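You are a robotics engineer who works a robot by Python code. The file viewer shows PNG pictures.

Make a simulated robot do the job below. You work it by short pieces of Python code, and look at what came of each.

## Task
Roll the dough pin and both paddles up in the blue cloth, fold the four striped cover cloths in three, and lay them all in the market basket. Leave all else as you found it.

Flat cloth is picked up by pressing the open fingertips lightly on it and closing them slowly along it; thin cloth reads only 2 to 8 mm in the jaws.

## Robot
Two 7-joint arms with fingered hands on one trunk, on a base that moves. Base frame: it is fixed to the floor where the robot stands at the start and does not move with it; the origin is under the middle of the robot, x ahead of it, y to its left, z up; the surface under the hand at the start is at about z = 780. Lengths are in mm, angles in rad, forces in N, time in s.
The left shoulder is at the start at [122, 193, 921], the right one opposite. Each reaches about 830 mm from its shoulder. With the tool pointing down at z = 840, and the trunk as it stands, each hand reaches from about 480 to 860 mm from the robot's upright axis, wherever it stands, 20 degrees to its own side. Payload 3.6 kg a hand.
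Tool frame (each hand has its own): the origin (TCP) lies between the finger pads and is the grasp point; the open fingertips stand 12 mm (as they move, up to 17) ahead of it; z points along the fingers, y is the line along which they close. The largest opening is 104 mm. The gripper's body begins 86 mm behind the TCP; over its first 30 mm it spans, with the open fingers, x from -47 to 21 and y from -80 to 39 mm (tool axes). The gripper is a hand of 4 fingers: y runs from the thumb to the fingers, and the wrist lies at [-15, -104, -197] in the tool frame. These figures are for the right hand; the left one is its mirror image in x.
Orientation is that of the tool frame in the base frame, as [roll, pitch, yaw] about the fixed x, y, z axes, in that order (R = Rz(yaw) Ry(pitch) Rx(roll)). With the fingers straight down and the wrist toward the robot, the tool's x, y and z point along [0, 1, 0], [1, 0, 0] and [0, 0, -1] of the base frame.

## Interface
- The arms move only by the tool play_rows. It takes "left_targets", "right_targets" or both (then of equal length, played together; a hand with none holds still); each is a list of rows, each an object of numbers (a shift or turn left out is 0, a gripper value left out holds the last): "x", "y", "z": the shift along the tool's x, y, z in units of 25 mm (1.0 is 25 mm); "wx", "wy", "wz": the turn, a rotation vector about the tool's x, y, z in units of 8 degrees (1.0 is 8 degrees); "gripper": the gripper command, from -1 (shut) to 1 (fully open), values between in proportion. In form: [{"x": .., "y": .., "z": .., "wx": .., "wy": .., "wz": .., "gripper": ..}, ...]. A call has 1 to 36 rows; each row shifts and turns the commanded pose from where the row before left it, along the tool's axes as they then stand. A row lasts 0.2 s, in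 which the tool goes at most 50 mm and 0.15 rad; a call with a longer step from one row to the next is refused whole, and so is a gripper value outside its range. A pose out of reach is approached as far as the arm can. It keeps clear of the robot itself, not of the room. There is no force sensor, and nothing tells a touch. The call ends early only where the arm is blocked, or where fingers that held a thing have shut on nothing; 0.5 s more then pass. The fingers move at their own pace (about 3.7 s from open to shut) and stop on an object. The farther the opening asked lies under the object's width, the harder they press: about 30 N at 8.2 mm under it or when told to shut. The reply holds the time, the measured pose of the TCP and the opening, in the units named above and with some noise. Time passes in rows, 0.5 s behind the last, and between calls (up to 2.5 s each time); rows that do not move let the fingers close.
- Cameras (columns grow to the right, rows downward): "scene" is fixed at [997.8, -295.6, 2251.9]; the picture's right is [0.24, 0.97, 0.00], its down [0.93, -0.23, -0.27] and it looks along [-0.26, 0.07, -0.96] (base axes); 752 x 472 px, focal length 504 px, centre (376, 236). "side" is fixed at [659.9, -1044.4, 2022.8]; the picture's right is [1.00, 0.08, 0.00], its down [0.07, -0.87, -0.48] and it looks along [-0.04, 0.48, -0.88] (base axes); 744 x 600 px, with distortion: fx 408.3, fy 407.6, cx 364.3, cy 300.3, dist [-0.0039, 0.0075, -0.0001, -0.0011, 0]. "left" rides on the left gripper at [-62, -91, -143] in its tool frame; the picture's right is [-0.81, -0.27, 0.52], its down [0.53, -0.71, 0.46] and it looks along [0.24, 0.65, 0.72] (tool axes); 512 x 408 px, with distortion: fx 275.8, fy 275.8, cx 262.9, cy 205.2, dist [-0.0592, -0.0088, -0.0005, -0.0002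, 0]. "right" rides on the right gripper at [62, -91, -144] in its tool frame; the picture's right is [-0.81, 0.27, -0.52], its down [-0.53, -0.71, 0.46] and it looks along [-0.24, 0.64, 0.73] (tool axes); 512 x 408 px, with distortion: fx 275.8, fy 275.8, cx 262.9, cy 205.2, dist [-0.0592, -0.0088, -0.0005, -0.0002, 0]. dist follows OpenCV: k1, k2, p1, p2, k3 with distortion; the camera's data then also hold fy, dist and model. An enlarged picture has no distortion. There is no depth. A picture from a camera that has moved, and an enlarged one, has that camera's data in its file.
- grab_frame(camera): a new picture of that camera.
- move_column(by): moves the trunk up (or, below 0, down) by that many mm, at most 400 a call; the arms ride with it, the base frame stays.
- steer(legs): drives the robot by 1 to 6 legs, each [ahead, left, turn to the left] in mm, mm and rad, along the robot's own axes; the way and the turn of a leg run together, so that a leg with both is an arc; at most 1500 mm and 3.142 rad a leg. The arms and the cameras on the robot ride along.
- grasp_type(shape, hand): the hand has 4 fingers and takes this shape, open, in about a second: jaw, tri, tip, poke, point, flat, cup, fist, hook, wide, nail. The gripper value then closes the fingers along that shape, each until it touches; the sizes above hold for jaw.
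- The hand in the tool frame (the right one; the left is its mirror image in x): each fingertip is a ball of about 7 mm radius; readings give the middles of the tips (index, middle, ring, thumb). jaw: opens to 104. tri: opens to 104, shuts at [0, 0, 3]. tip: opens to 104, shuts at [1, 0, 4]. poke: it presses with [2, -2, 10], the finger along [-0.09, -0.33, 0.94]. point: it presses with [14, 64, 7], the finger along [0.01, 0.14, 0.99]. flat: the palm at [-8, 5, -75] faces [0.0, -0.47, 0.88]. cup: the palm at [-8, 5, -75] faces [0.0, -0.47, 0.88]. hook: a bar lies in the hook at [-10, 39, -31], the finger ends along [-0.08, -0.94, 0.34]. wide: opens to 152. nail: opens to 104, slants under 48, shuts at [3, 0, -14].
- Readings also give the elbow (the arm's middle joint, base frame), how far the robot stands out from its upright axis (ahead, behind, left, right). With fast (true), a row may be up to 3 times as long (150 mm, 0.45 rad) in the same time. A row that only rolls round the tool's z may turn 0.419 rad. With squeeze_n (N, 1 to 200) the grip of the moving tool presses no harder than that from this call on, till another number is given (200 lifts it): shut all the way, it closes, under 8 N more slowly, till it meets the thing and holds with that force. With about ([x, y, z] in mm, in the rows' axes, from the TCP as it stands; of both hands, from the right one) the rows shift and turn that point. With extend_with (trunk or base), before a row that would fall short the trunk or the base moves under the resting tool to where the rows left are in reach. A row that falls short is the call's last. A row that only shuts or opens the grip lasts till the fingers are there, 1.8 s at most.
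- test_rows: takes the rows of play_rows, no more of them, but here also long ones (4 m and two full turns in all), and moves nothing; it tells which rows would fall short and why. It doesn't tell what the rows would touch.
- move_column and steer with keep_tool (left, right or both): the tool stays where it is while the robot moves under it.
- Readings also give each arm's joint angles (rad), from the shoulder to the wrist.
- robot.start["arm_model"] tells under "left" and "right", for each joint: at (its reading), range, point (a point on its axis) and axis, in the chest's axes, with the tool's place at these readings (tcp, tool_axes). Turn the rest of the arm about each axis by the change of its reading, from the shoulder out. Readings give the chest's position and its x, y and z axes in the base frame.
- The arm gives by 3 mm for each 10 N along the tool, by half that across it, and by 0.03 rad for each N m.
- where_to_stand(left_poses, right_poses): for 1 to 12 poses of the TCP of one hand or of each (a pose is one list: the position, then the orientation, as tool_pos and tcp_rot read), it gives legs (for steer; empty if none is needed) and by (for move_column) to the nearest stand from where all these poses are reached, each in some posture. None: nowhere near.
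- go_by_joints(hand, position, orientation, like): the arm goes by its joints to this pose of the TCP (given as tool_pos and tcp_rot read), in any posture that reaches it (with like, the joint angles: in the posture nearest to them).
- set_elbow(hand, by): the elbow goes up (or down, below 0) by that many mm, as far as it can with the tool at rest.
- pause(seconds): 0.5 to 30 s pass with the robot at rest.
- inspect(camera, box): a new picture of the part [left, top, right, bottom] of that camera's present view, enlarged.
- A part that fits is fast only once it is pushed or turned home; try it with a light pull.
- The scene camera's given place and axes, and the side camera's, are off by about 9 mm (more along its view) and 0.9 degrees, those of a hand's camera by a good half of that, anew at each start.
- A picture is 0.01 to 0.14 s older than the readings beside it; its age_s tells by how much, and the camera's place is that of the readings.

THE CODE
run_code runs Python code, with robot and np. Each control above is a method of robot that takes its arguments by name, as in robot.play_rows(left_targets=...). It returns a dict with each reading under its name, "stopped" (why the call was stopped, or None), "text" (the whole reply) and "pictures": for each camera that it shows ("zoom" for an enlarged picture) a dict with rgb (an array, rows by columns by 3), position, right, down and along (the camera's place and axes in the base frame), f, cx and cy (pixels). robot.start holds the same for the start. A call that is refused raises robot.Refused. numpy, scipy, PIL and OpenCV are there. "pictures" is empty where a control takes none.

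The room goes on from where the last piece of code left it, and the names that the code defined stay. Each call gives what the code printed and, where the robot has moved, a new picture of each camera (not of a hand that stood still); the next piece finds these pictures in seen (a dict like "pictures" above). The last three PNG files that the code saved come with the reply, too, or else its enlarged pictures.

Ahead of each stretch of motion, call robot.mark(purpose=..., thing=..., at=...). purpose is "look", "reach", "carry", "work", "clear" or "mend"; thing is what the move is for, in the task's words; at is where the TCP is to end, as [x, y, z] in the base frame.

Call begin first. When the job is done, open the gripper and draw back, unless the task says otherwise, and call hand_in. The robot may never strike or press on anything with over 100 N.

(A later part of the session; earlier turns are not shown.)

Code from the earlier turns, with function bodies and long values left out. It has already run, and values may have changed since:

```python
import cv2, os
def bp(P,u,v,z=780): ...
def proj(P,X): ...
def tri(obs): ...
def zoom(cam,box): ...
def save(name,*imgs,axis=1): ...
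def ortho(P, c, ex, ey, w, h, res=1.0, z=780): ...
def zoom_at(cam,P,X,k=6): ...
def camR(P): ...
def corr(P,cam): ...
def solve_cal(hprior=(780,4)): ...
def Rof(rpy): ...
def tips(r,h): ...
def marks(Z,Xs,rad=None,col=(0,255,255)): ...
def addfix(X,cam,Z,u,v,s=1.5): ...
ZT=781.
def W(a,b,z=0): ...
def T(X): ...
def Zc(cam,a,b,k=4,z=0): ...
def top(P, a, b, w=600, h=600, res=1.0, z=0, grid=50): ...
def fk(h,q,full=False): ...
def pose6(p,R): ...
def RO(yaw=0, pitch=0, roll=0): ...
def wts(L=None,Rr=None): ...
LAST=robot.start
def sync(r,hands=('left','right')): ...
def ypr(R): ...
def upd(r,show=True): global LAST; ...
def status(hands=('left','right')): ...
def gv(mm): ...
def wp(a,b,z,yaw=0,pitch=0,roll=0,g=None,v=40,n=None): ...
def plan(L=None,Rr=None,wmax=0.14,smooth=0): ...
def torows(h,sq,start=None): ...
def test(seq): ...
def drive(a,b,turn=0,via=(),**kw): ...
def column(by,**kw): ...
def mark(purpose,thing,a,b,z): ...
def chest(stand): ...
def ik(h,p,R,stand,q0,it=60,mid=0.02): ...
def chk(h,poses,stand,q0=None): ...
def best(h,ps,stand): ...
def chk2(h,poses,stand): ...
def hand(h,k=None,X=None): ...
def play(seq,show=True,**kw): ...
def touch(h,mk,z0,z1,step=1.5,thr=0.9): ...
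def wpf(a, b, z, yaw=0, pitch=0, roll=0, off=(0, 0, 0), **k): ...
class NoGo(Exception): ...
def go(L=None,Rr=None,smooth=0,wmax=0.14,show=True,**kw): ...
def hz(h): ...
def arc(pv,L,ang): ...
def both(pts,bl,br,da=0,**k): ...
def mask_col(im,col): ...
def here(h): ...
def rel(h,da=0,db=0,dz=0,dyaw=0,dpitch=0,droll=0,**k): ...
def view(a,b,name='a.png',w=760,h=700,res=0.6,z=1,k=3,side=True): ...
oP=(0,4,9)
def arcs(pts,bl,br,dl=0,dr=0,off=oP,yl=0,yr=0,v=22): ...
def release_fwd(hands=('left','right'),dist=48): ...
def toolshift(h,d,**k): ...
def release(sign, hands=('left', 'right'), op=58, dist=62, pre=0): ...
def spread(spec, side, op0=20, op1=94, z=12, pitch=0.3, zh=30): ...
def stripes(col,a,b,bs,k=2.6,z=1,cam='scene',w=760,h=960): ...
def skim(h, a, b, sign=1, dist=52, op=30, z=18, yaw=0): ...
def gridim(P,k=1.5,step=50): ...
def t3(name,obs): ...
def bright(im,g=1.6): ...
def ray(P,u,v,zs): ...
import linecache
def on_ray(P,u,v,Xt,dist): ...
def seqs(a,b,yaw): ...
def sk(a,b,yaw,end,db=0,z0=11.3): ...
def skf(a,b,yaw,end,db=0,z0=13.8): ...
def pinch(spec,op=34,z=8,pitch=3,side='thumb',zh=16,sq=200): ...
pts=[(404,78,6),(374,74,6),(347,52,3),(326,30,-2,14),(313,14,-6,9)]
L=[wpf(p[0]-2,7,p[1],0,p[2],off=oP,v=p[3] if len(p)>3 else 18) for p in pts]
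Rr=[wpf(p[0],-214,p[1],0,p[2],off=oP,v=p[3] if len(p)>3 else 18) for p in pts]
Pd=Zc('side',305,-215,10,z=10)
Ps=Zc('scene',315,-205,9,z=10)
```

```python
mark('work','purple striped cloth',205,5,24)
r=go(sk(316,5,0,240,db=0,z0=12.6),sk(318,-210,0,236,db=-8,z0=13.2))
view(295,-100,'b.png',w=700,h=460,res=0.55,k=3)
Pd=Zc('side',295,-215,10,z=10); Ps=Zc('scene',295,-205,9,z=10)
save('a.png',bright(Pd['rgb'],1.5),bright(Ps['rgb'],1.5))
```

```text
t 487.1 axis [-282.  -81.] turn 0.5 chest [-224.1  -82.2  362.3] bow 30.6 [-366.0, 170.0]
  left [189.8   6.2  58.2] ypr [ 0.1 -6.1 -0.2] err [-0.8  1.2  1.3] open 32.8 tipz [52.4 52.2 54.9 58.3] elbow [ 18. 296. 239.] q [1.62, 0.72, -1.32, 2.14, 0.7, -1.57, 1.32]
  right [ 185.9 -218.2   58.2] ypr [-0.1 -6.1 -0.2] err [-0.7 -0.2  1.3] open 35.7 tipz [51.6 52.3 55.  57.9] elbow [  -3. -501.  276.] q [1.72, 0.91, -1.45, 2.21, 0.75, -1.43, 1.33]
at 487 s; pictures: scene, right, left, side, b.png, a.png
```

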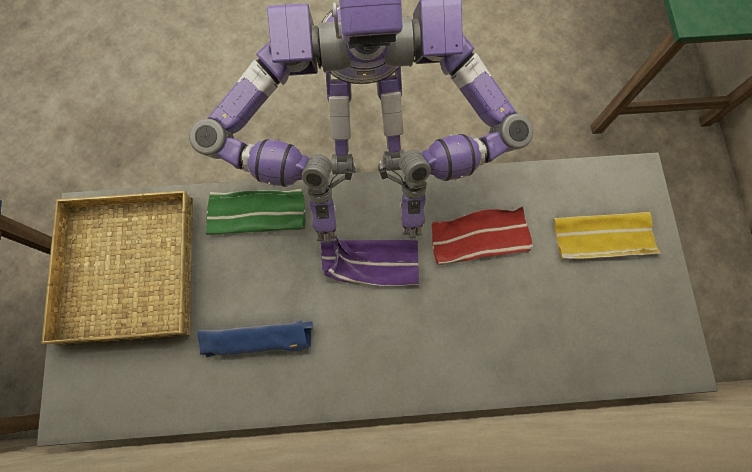

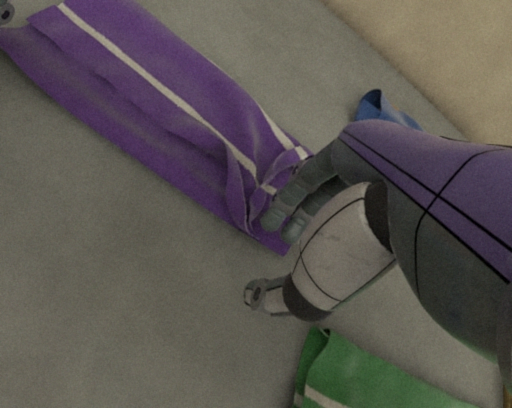

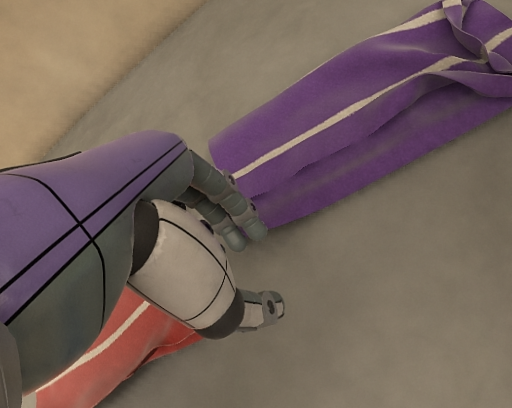

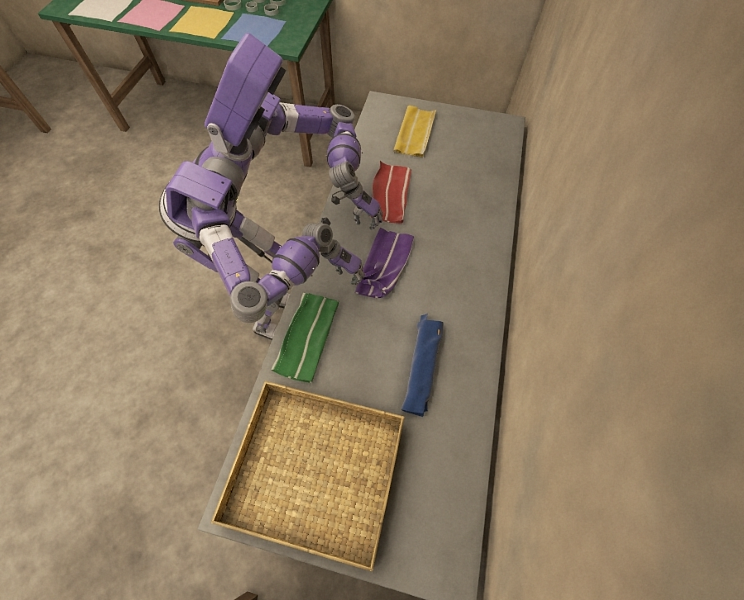

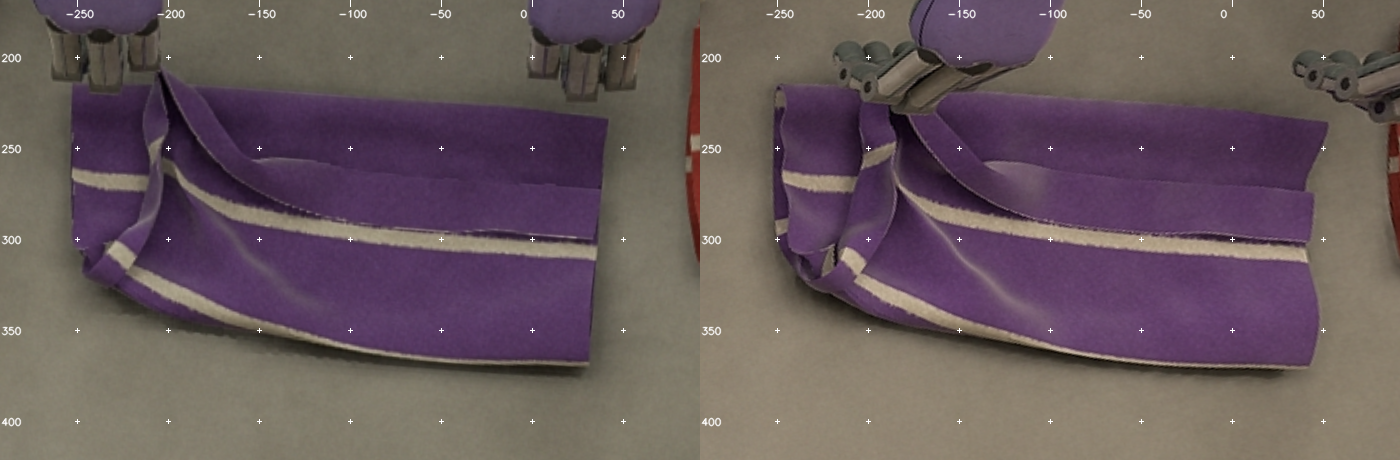

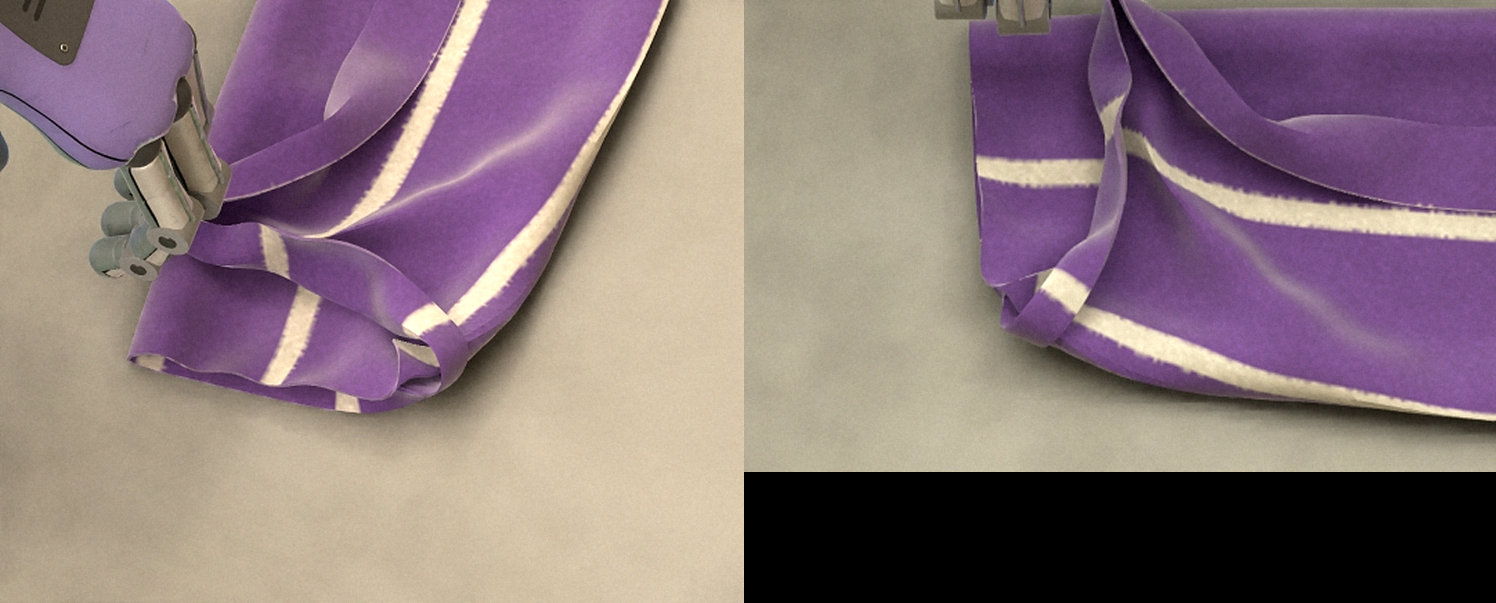

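```python
mark('work','purple striped cloth',288,12,12)
Sl=spread({'left':(335,16,0)},'fingers',op0=14,op1=82,z=11.3,pitch=-1,zh=36)['left']
Sr=spread({'right':(316,-162,0)},'fingers',op0=14,op1=86,z=11.3,pitch=-1,zh=42)['right']
r=go([wp(230,12,60,0,-4,g=20)]+Sl,[wp(225,-170,66,0,-4,g=20)]+Sr)
view(295,-100,'b.png',w=700,h=460,res=0.55,k=3)
```

```text
t 492.8 axis [-282.  -81.] turn 0.5 chest [-224.4  -82.2  362.1] bow 30.6 [-366.0, 170.0]
  left [286.8  17.3  13.5] ypr [-0.  -1.  -0.2] err [-0.2  1.3  2.2] open 82.4 tipz [ 8.5 10.3 12.9 11.5] elbow [ 28. 274. 227.] q [1.6, 0.63, -1.35, 1.77, 0.59, -1.28, 1.17]
  right [ 265.1 -161.9   13.2] ypr [-0.  -0.9  0. ] err [-0.9  0.1  1.9] open 87.6 tipz [ 8.5  8.4 12.3 11.6] elbow [  40. -436.  243.] q [1.68, 0.64, -1.48, 1.86, 0.58, -1.31, 1.32]
at 493 s; pictures: scene, right, left, side, b.png
```

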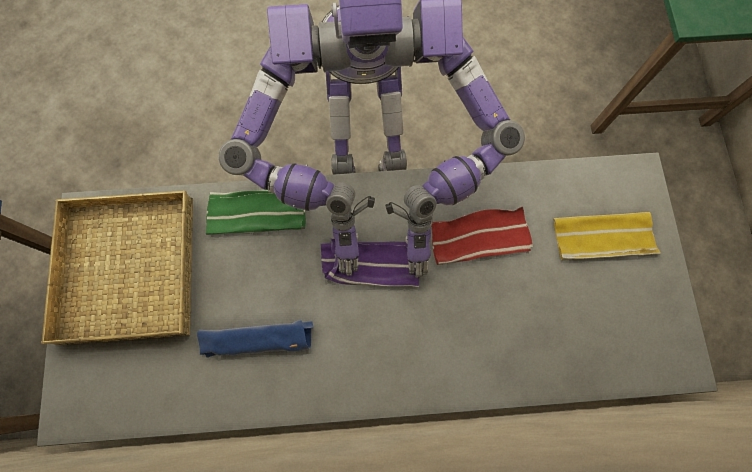

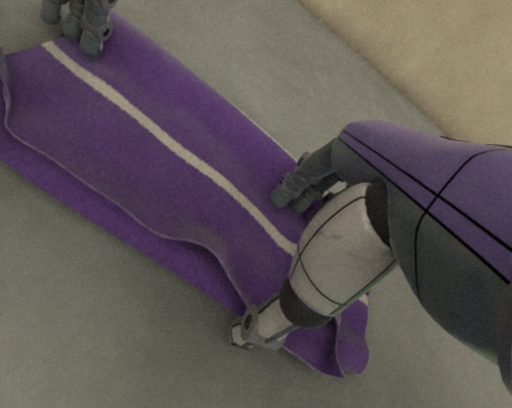

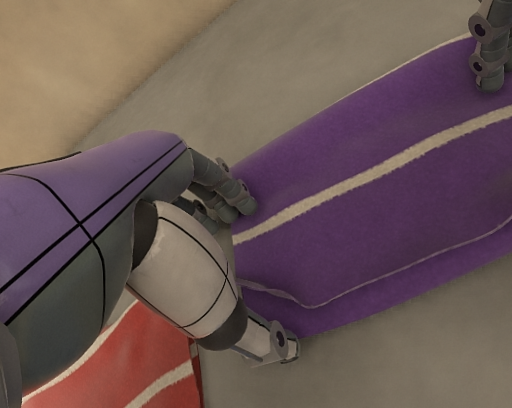

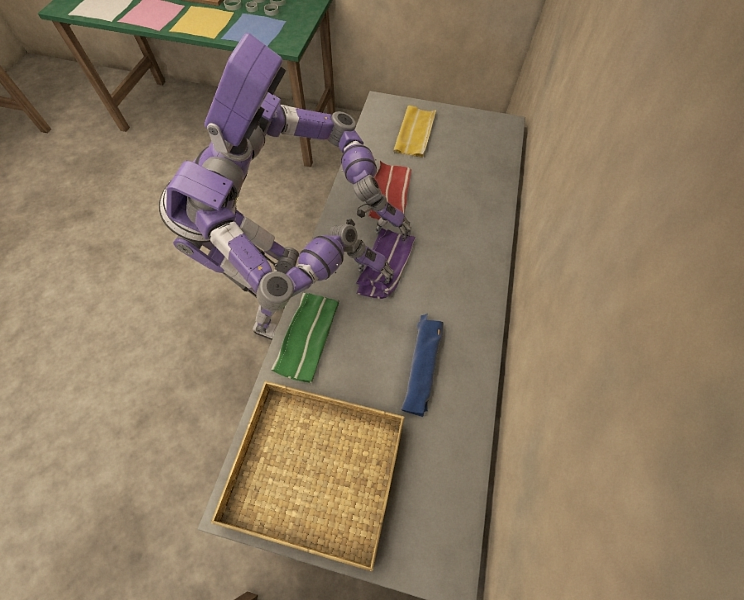

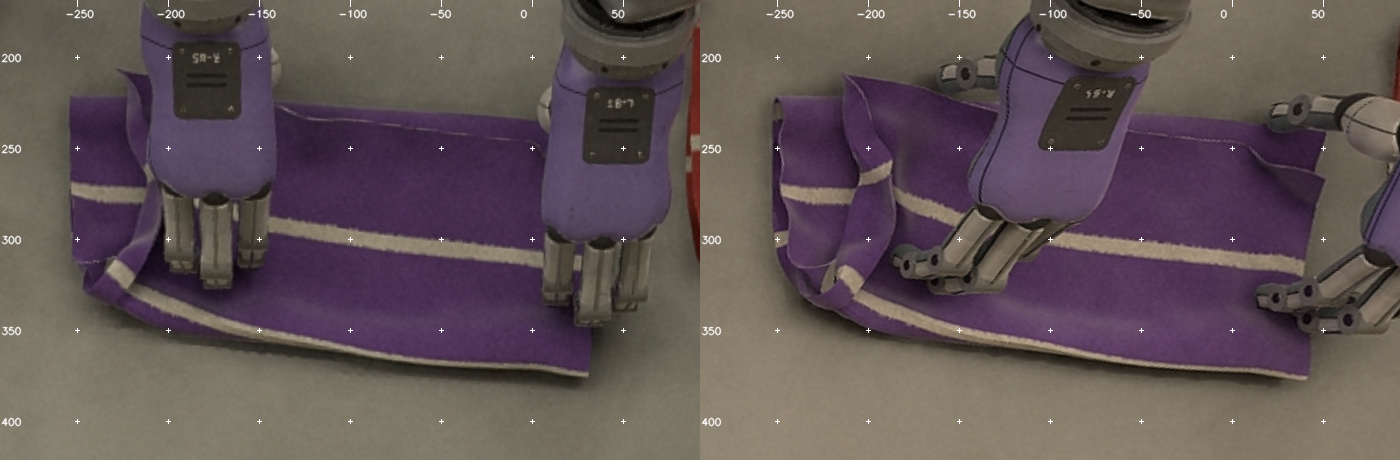

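```python
mark('work','purple striped cloth',282,-255,16)
r=go(None,[wp(266,-160,30,0,0,3,v=9),wp(274,-160,28,0,1,7,g=(86,38),n=8),wp(274,-162,14.2,0,1,8,v=5),wp(282,-240,14.6,0,1,8,v=9),wp(284,-262,22,0,1,8,v=10),wp(286,-285,70,0,1,4,v=22)])
view(295,-100,'b.png',w=700,h=460,res=0.55,k=3)
Pd=Zc('side',295,-215,10,z=10); Ps=Zc('scene',295,-205,9,z=10)
save('a.png',bright(Pd['rgb'],1.5),bright(Ps['rgb'],1.5))
```

```text
t 499.1 axis [-282.1  -81.1] turn 0.5 chest [-224.6  -82.1  362.5] bow 30.6 [-366.0, 170.0]
  right [ 284.3 -284.8   71.7] ypr [0.1 1.  3.9] err [-1.7  0.2  1.7] open 36.5 tipz [68.6 67.3 70.6 68.9] elbow [ -22. -522.  293.] q [1.77, 1.01, -1.42, 1.91, 0.81, -1.07, 1.09]
at 499 s; pictures: scene, right, side, b.png, a.png
```

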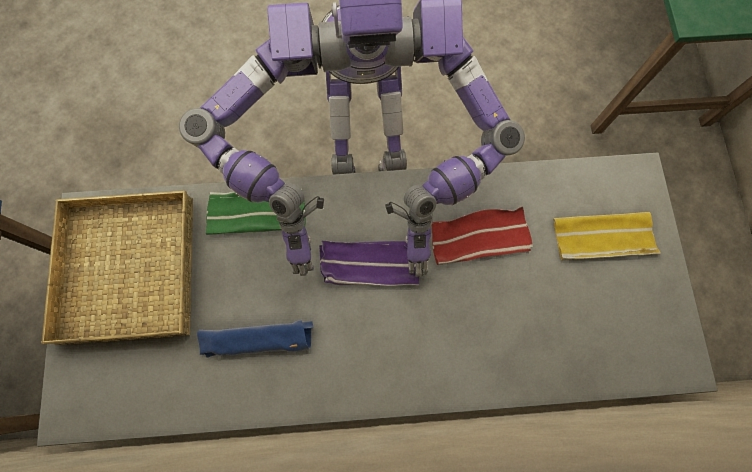

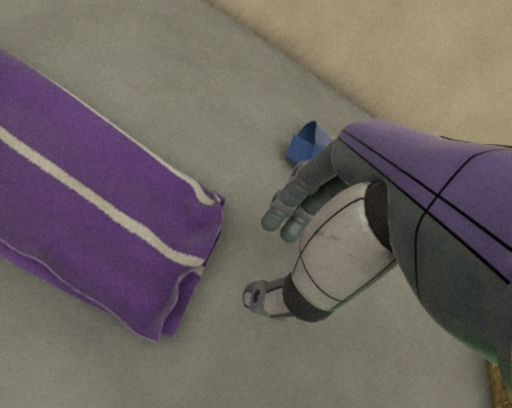

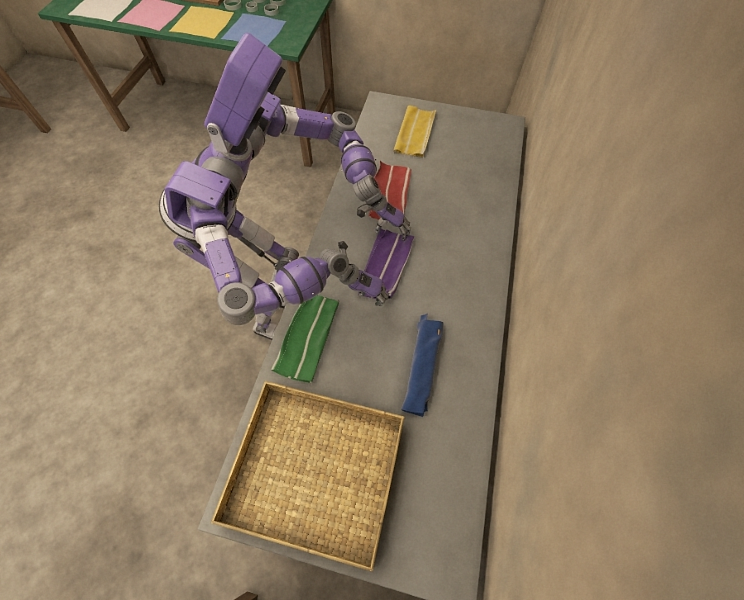

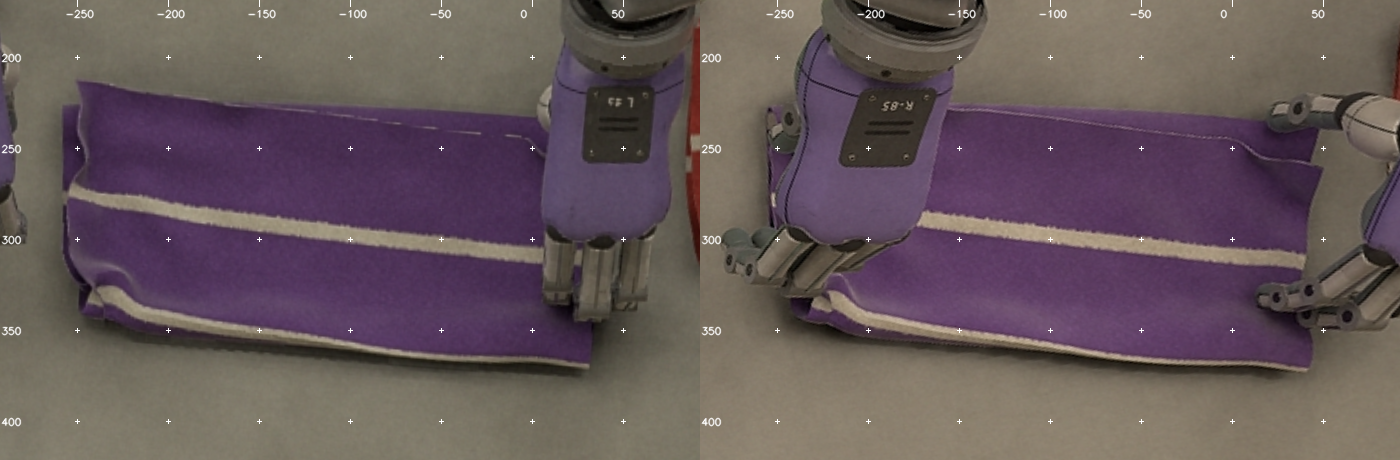

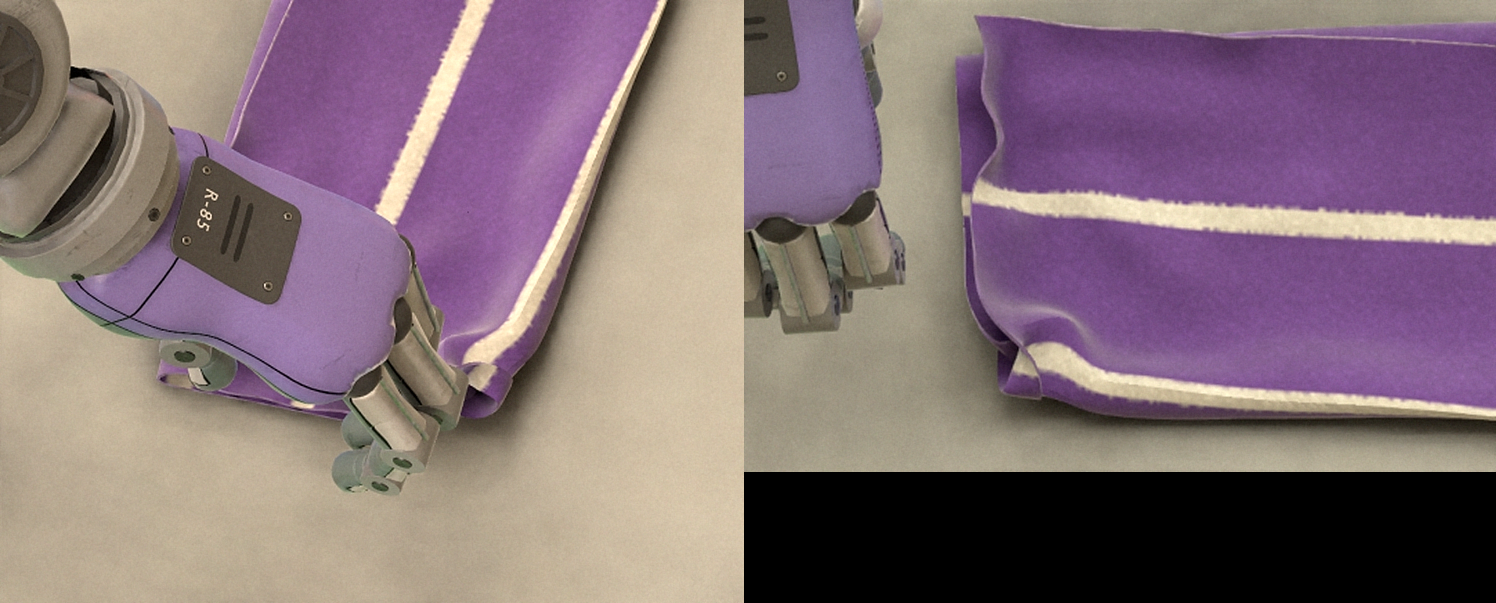

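```python
mark('clear','purple striped cloth',287,10,100)
r=go([rel('left',dz=10,v=6),rel('left',dz=85,v=30)],None,show=False)
Ps=Zc('scene',255,-845,2.6,z=40); Pd=Zc('side',255,-845,2.6,z=40)
save('a.png',gridim(Ps,1.6)); save('b.png',gridim(Pd,1.6))
BS=dict(s=Ps,d=Pd)
view(495,-446,'c.png',w=900,h=400,res=0.45,z=15,k=4)
```

```text
at 501 s; pictures: scene, left, side, a.png, b.png, c.png
```

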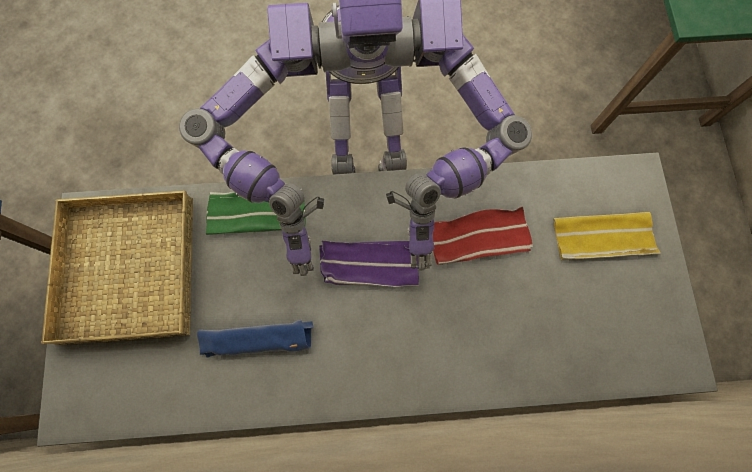

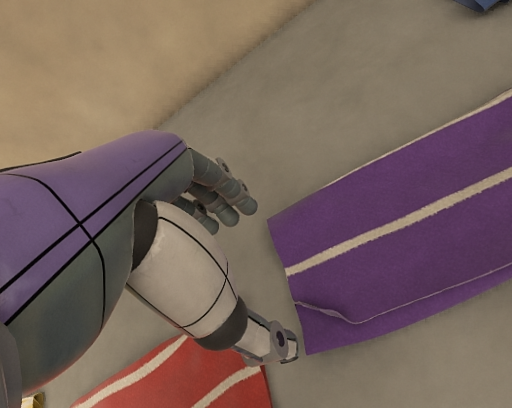

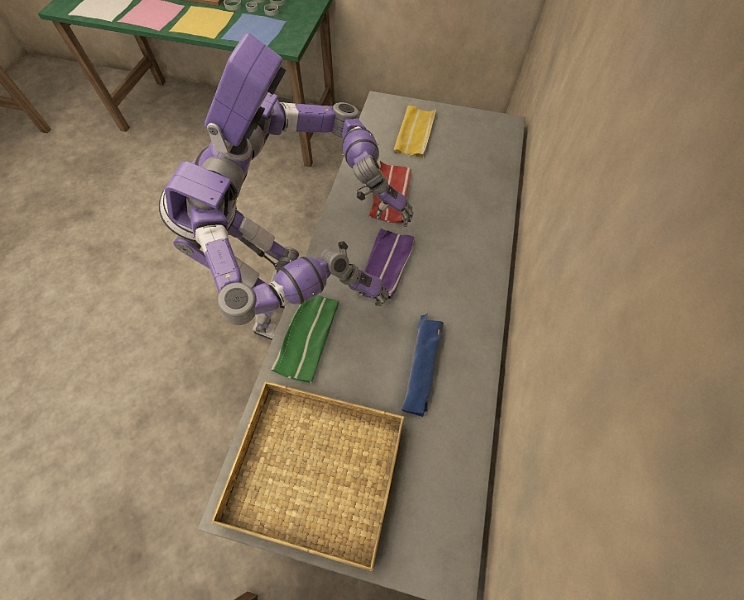

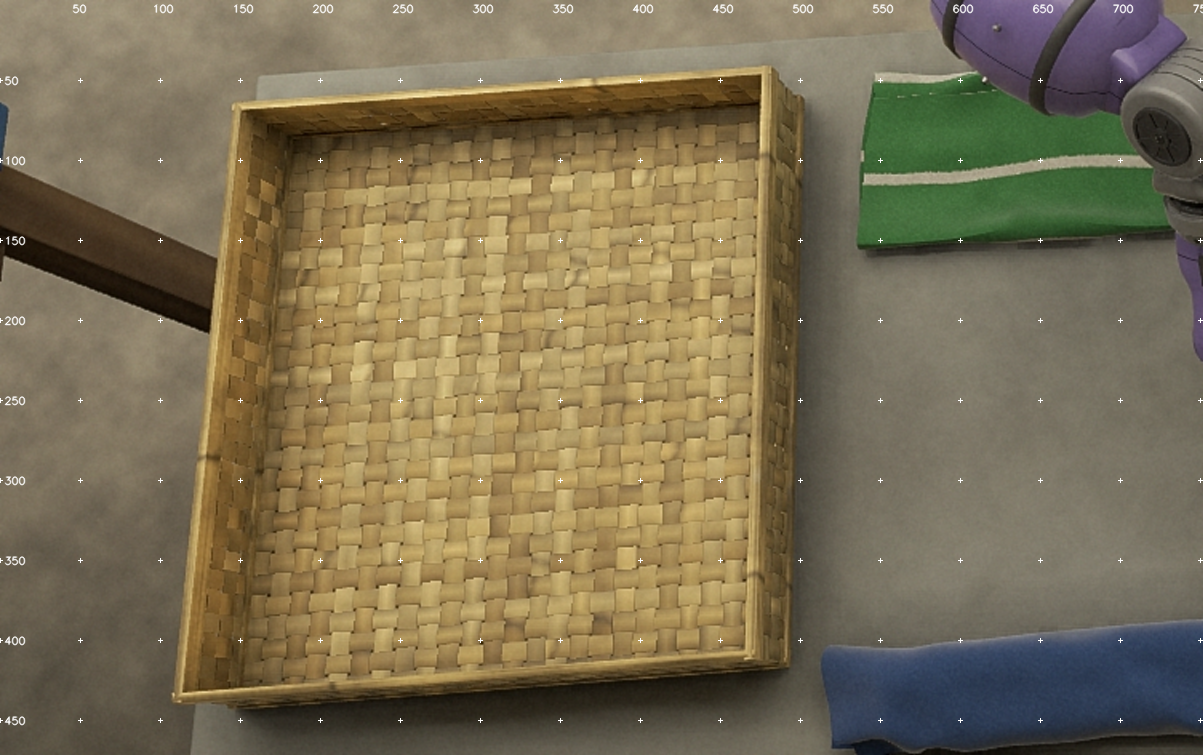

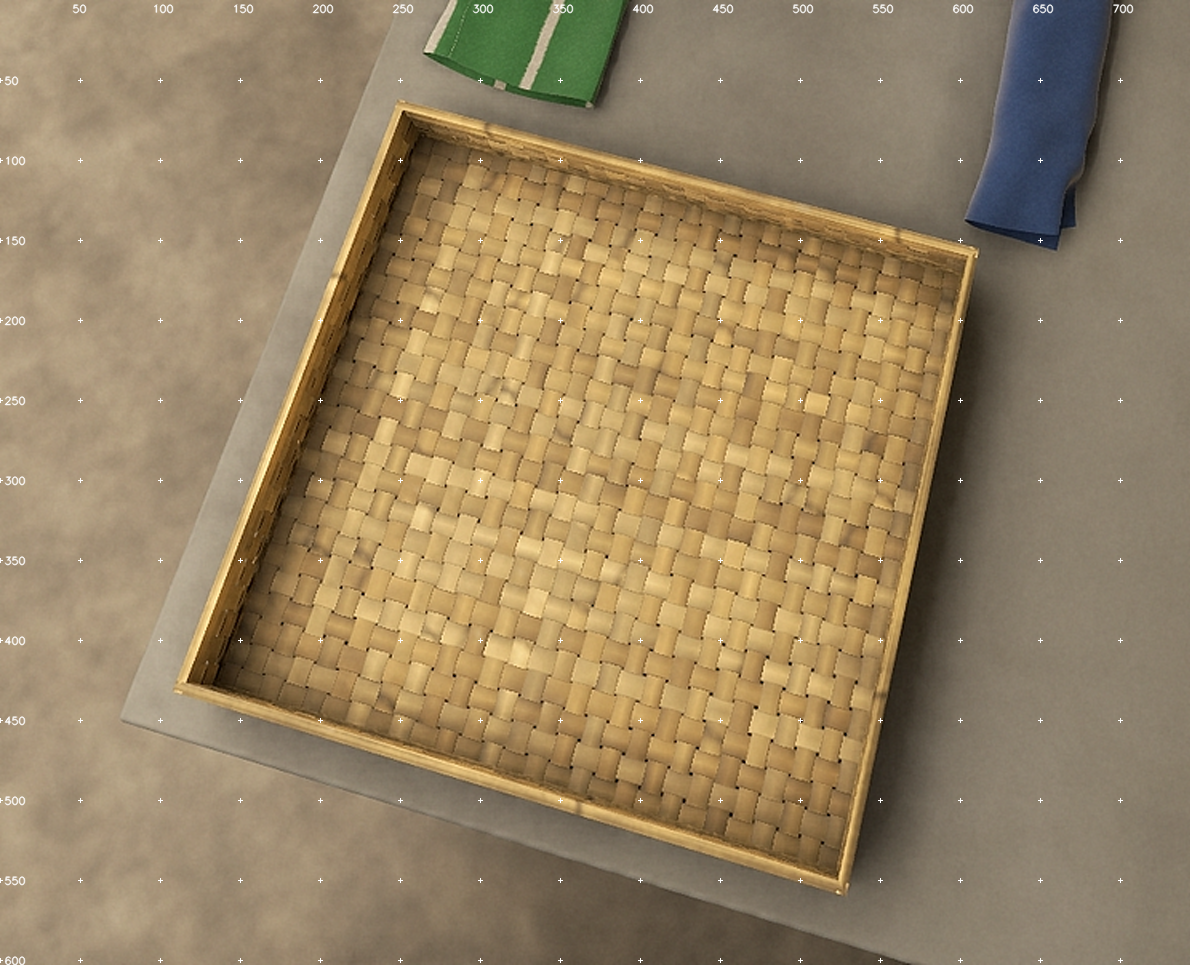

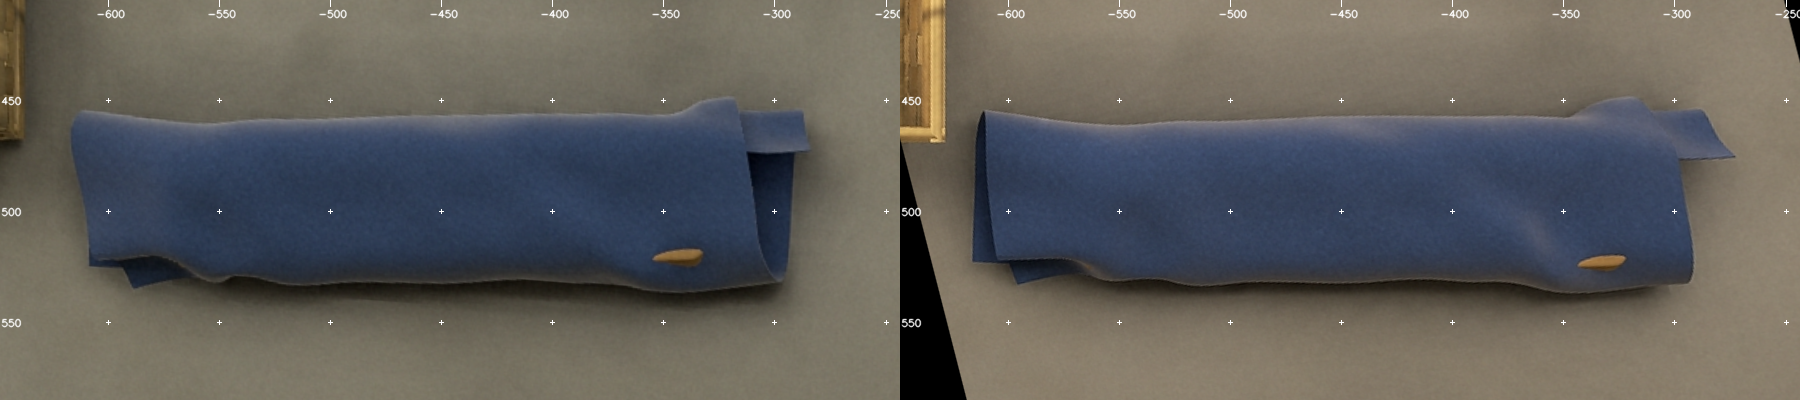

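```python
t3('NL outer',[(Ps,482,41),(Pd,247,62)]); t3('NR outer',[(Ps,145,64),(Pd,108,431)]); t3('FR outer',[(Ps,107,438),(Pd,529,559)]); t3('FL outer',[(Ps,472,413),(Pd,611,155)])
t3('NL inner',[(Ps,475,47),(Pd,253,70)]); t3('NR inner',[(Ps,152,69),(Pd,118,426)]); t3('FR inner',[(Ps,114,431),(Pd,524,549)]); t3('FL inner',[(Ps,465,405),(Pd,604,162)])
t3('floor tile',[(Ps,391,348),(Pd,511,252)]); t3('floor tile2',[(Ps,228,238),(Pd,335,377)])
for z in (0,5,10,15):
    a_=cv2.cvtColor(top(Ps,255,-845,320,340,1,z=z,grid=0),cv2.COLOR_RGB2GRAY).astype(float); b_=cv2.cvtColor(top(Pd,255,-845,320,340,1,z=z,grid=0),cv2.COLOR_RGB2GRAY).astype(float)
    print(z,cv2.phaseCorrelate(a_-cv2.GaussianBlur(a_,(0,0),12),b_-cv2.GaussianBlur(b_,(0,0),12)))
save('a.png',top(Ps,255,-845,760,800,0.6,z=80),top(Pd,255,-845,760,800,0.6,z=80))
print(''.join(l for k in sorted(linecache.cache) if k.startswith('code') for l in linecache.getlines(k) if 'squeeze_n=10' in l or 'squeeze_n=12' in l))
```

```text
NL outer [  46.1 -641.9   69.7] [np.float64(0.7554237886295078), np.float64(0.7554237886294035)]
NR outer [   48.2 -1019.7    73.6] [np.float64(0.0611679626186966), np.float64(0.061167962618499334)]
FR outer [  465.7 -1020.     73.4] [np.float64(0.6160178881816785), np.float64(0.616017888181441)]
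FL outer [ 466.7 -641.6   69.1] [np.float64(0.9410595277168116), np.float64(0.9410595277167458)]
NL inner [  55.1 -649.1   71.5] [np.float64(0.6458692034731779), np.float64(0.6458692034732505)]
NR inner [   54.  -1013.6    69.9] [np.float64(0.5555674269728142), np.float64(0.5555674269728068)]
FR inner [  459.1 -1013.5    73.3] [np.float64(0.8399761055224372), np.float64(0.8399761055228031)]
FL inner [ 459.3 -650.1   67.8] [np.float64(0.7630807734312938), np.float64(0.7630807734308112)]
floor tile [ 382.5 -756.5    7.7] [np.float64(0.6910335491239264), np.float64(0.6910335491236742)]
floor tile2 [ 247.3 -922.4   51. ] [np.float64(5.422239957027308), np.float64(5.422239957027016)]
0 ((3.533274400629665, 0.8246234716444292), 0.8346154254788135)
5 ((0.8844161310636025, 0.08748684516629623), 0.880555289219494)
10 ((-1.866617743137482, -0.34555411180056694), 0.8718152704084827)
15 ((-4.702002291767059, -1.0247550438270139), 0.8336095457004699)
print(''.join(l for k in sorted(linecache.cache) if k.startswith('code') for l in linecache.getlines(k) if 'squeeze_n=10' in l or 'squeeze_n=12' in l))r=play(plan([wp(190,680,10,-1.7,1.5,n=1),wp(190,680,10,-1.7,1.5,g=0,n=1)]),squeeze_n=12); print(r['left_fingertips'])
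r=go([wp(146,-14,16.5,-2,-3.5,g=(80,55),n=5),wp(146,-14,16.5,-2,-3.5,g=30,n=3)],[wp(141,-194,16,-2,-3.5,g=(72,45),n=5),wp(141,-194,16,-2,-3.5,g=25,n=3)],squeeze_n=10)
at 501 s; pictures: a.png
```

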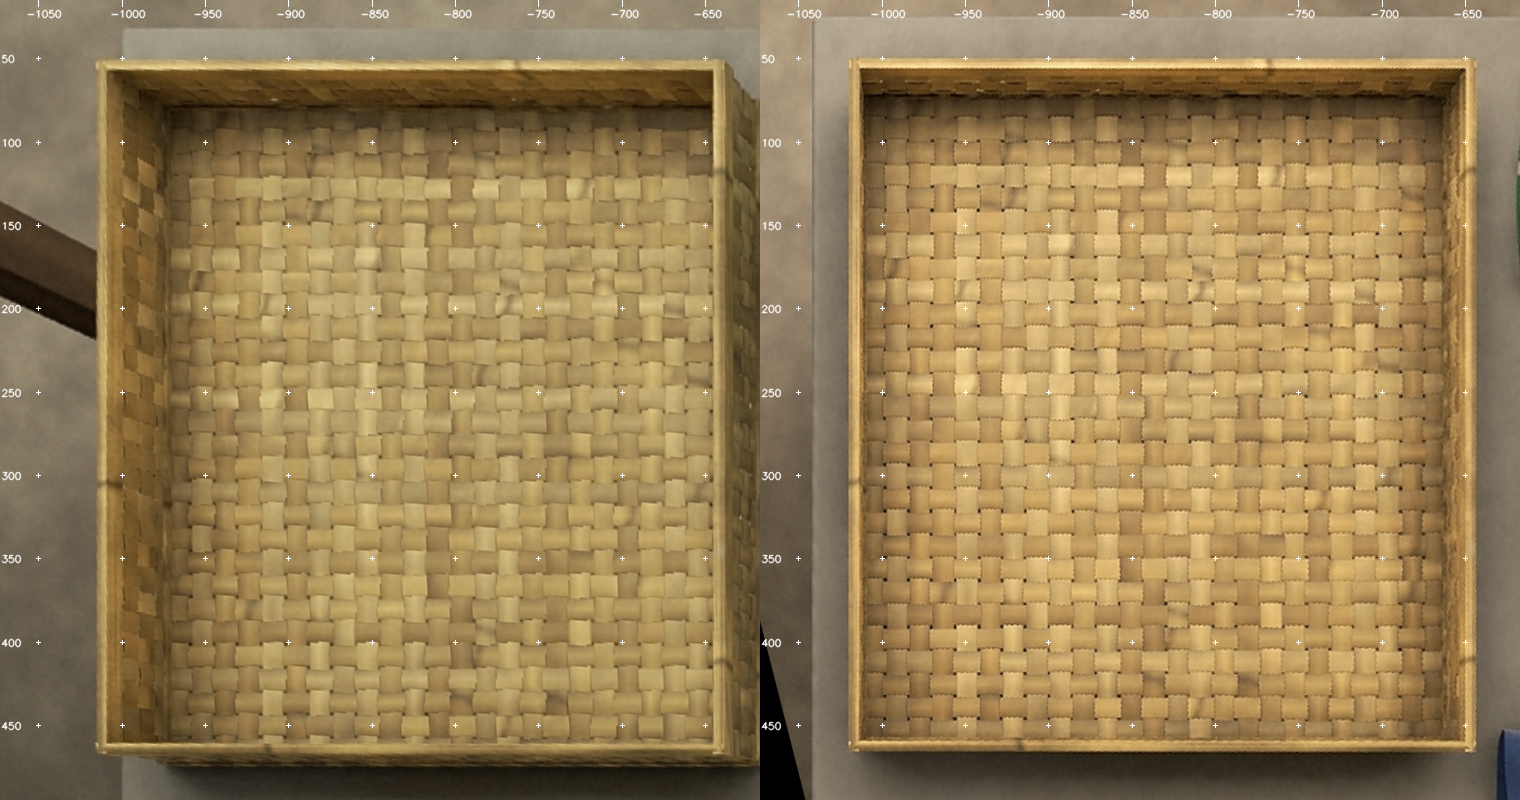

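```python
Sc=corr(robot.grab_frame(camera='scene')['pictures']['scene'],'scene'); Sd=corr(robot.grab_frame(camera='side')['pictures']['side'],'side')
for u,v in [(1,203),(1,215),(0,237)]: print('top',T(bp(Sc,u,v,ZT)))
for u,v in [(52,243),(52,252),(38,425)]: print('floor',T(bp(Sc,u,v,0)))
print('side leg',T(bp(Sd,250,595,0)))
print([l for l in LAST['text'].split('\n') if 'stands out' in l or 'out from' in l], [k for k in LAST if 'out' in k])
save('a.png',bright(zoom('scene',[0,130,150,472])['rgb'],1.3),bright(zoom('side',[100,440,400,600])['rgb'],1.3))
view(290,-108,'b.png',w=800,h=460,res=0.45,k=3.5)
```

```text
top [   17.4 -1233.5     0. ]
top [   56.9 -1228.6     0. ]
top [  127.8 -1222.9     0. ]
floor [  -88.4 -1558.9  -781. ]
floor [  -45.1 -1554.8  -781. ]
floor [  706.5 -1540.3  -781. ]
side leg [   42.8 -1289.8  -781. ]
['stands out: [650.0, 270.0, 430.0, 510.0]'] ["left joints allow a turn about the tool's z of", 'stands out']
at 501 s; pictures: a.png, b.png
```

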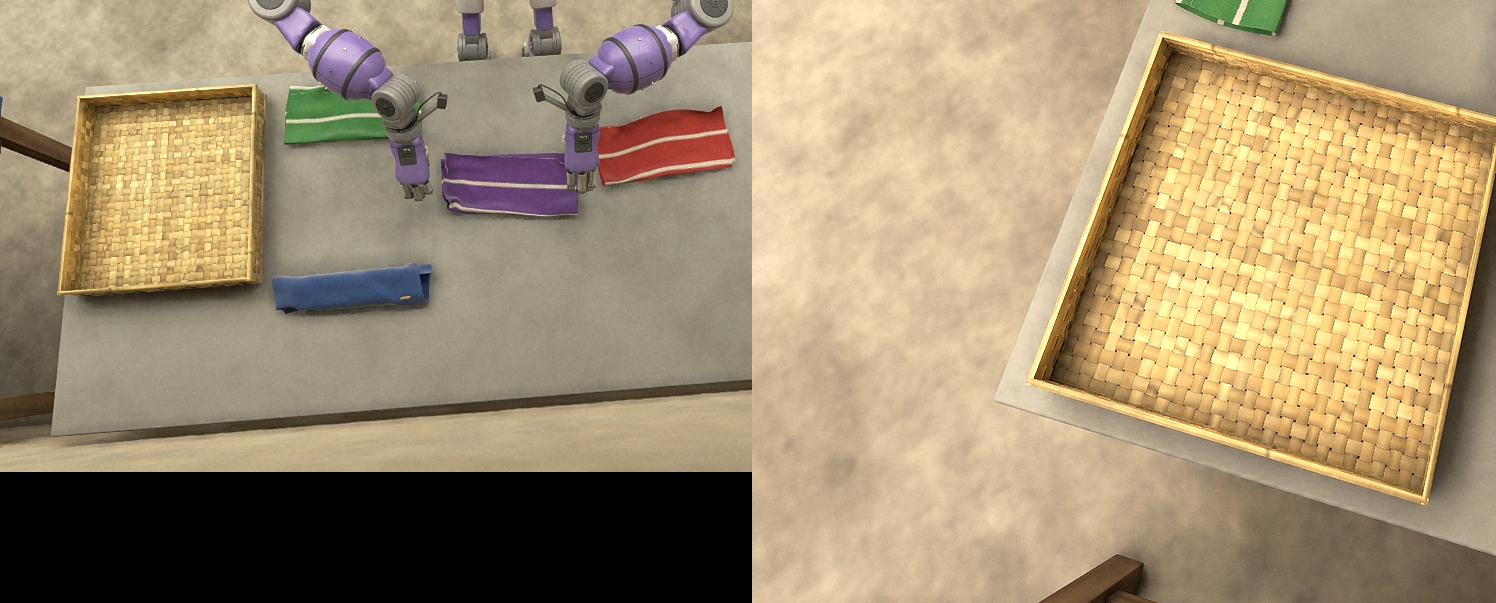

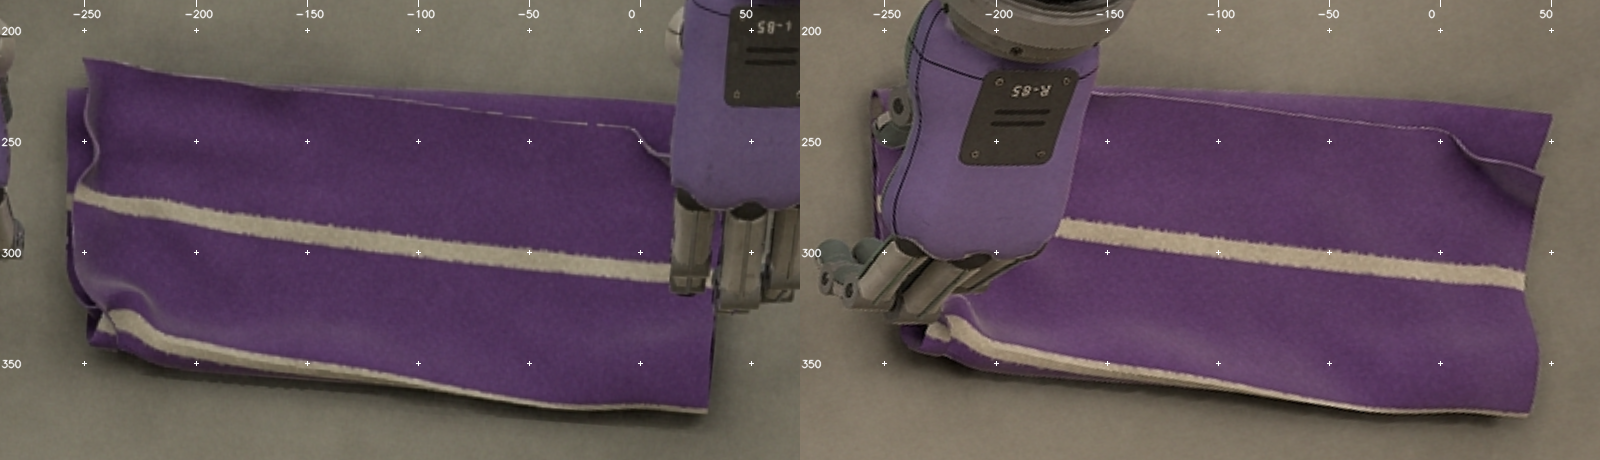

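```python
mark('reach','purple striped cloth',278,-15,9)
r=go([wp(257,-15,40,-3,4.5,g=46,n=8)],[wp(247,-205,40,-3,4.5,g=46,n=8)],show=False)
r=pinch({'left':(232.5,-14,-3),'right':(222.5,-204,-3)},op=46,z=8,pitch=4.5,side='thumb',zh=20)
mark('carry','purple striped cloth',440,-735,190)
r=go([rel('left',dz=12,v=6),rel('left',da=14,dz=45,v=14)],[rel('right',dz=12,v=6),rel('right',da=14,dz=45,v=14)])
print(r['left_fingertips'],r['right_fingertips'])
save('a.png',bright(hz('right')['rgb'],1.3),bright(hz('left')['rgb'],1.3)); save('b.png',bright(Zc('side',300,-110,5,z=20)['rgb'],1.3),bright(Zc('scene',300,-110,4,z=20)['rgb'],1.3))
```

```text
t 507.5 axis [-282.1  -81.1] turn 0.5 chest [-224.5  -82.2  362.2] bow 30.6 [-366.0, 170.0]
  left [278.1 -15.7  11.5] ypr [-2.9  4.3 -0.1] err [0.2 0.7 2.5] open 4.6 tipz [ 9.6 10.1 11.  13.8] elbow [ 29. 262. 216.] q [1.57, 0.59, -1.38, 1.83, 0.44, -1.28, 1.24]
  right [ 267.3 -205.8   11.4] ypr [-2.9  4.5  0.1] err [-0.7  0.6  2.4] open 8.1 tipz [ 9.3  9.9 11.5 10.8] elbow [  15. -469.  243.] q [1.63, 0.77, -1.49, 1.94, 0.45, -1.27, 1.39]
left [[-14.2, 8.1, 2.5], [12.1, 7.1, 1.9], [28.6, 5.5, 0.9], [-1.8, 2.1, -2.1]]
right [[4.4, 11.8, 3.0], [-10.0, 10.6, 2.3], [-27.8, 7.9, 0.5], [1.8, -1.0, 0.5]]
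t 509.0 axis [-282.1  -81.1] turn 0.5 chest [-224.1  -82.2  361.6] bow 30.7 [-366.0, 170.0]
  left [292.4 -16.1  55.8] ypr [-2.9  4.2 -0.1] err [0.4 0.3 1.8] open 1.2 tipz [51.8 53.4 54.9 57.3] elbow [ 41. 262. 238.] q [1.66, 0.59, -1.35, 1.84, 0.55, -1.34, 1.2]
  right [ 281.6 -206.5   55.5] ypr [-2.9  4.5  0.1] err [-0.4 -0.1  1.5] open 3.2 tipz [51.3 52.3 56.3 54.2] elbow [  24. -470.  265.] q [1.73, 0.77, -1.46, 1.94, 0.56, -1.31, 1.34]
[[-8.2, 11.7, 4.9], [12.7, 6.8, 2.9], [28.9, 3.9, 1.1], [-1.1, 3.6, -1.2]] [[5.2, 13.0, 5.2], [-10.8, 9.1, 3.9], [-27.2, 4.1, -0.5], [2.4, -1.9, 1.2]]
at 510 s; pictures: scene, right, left, side, a.png, b.png
```

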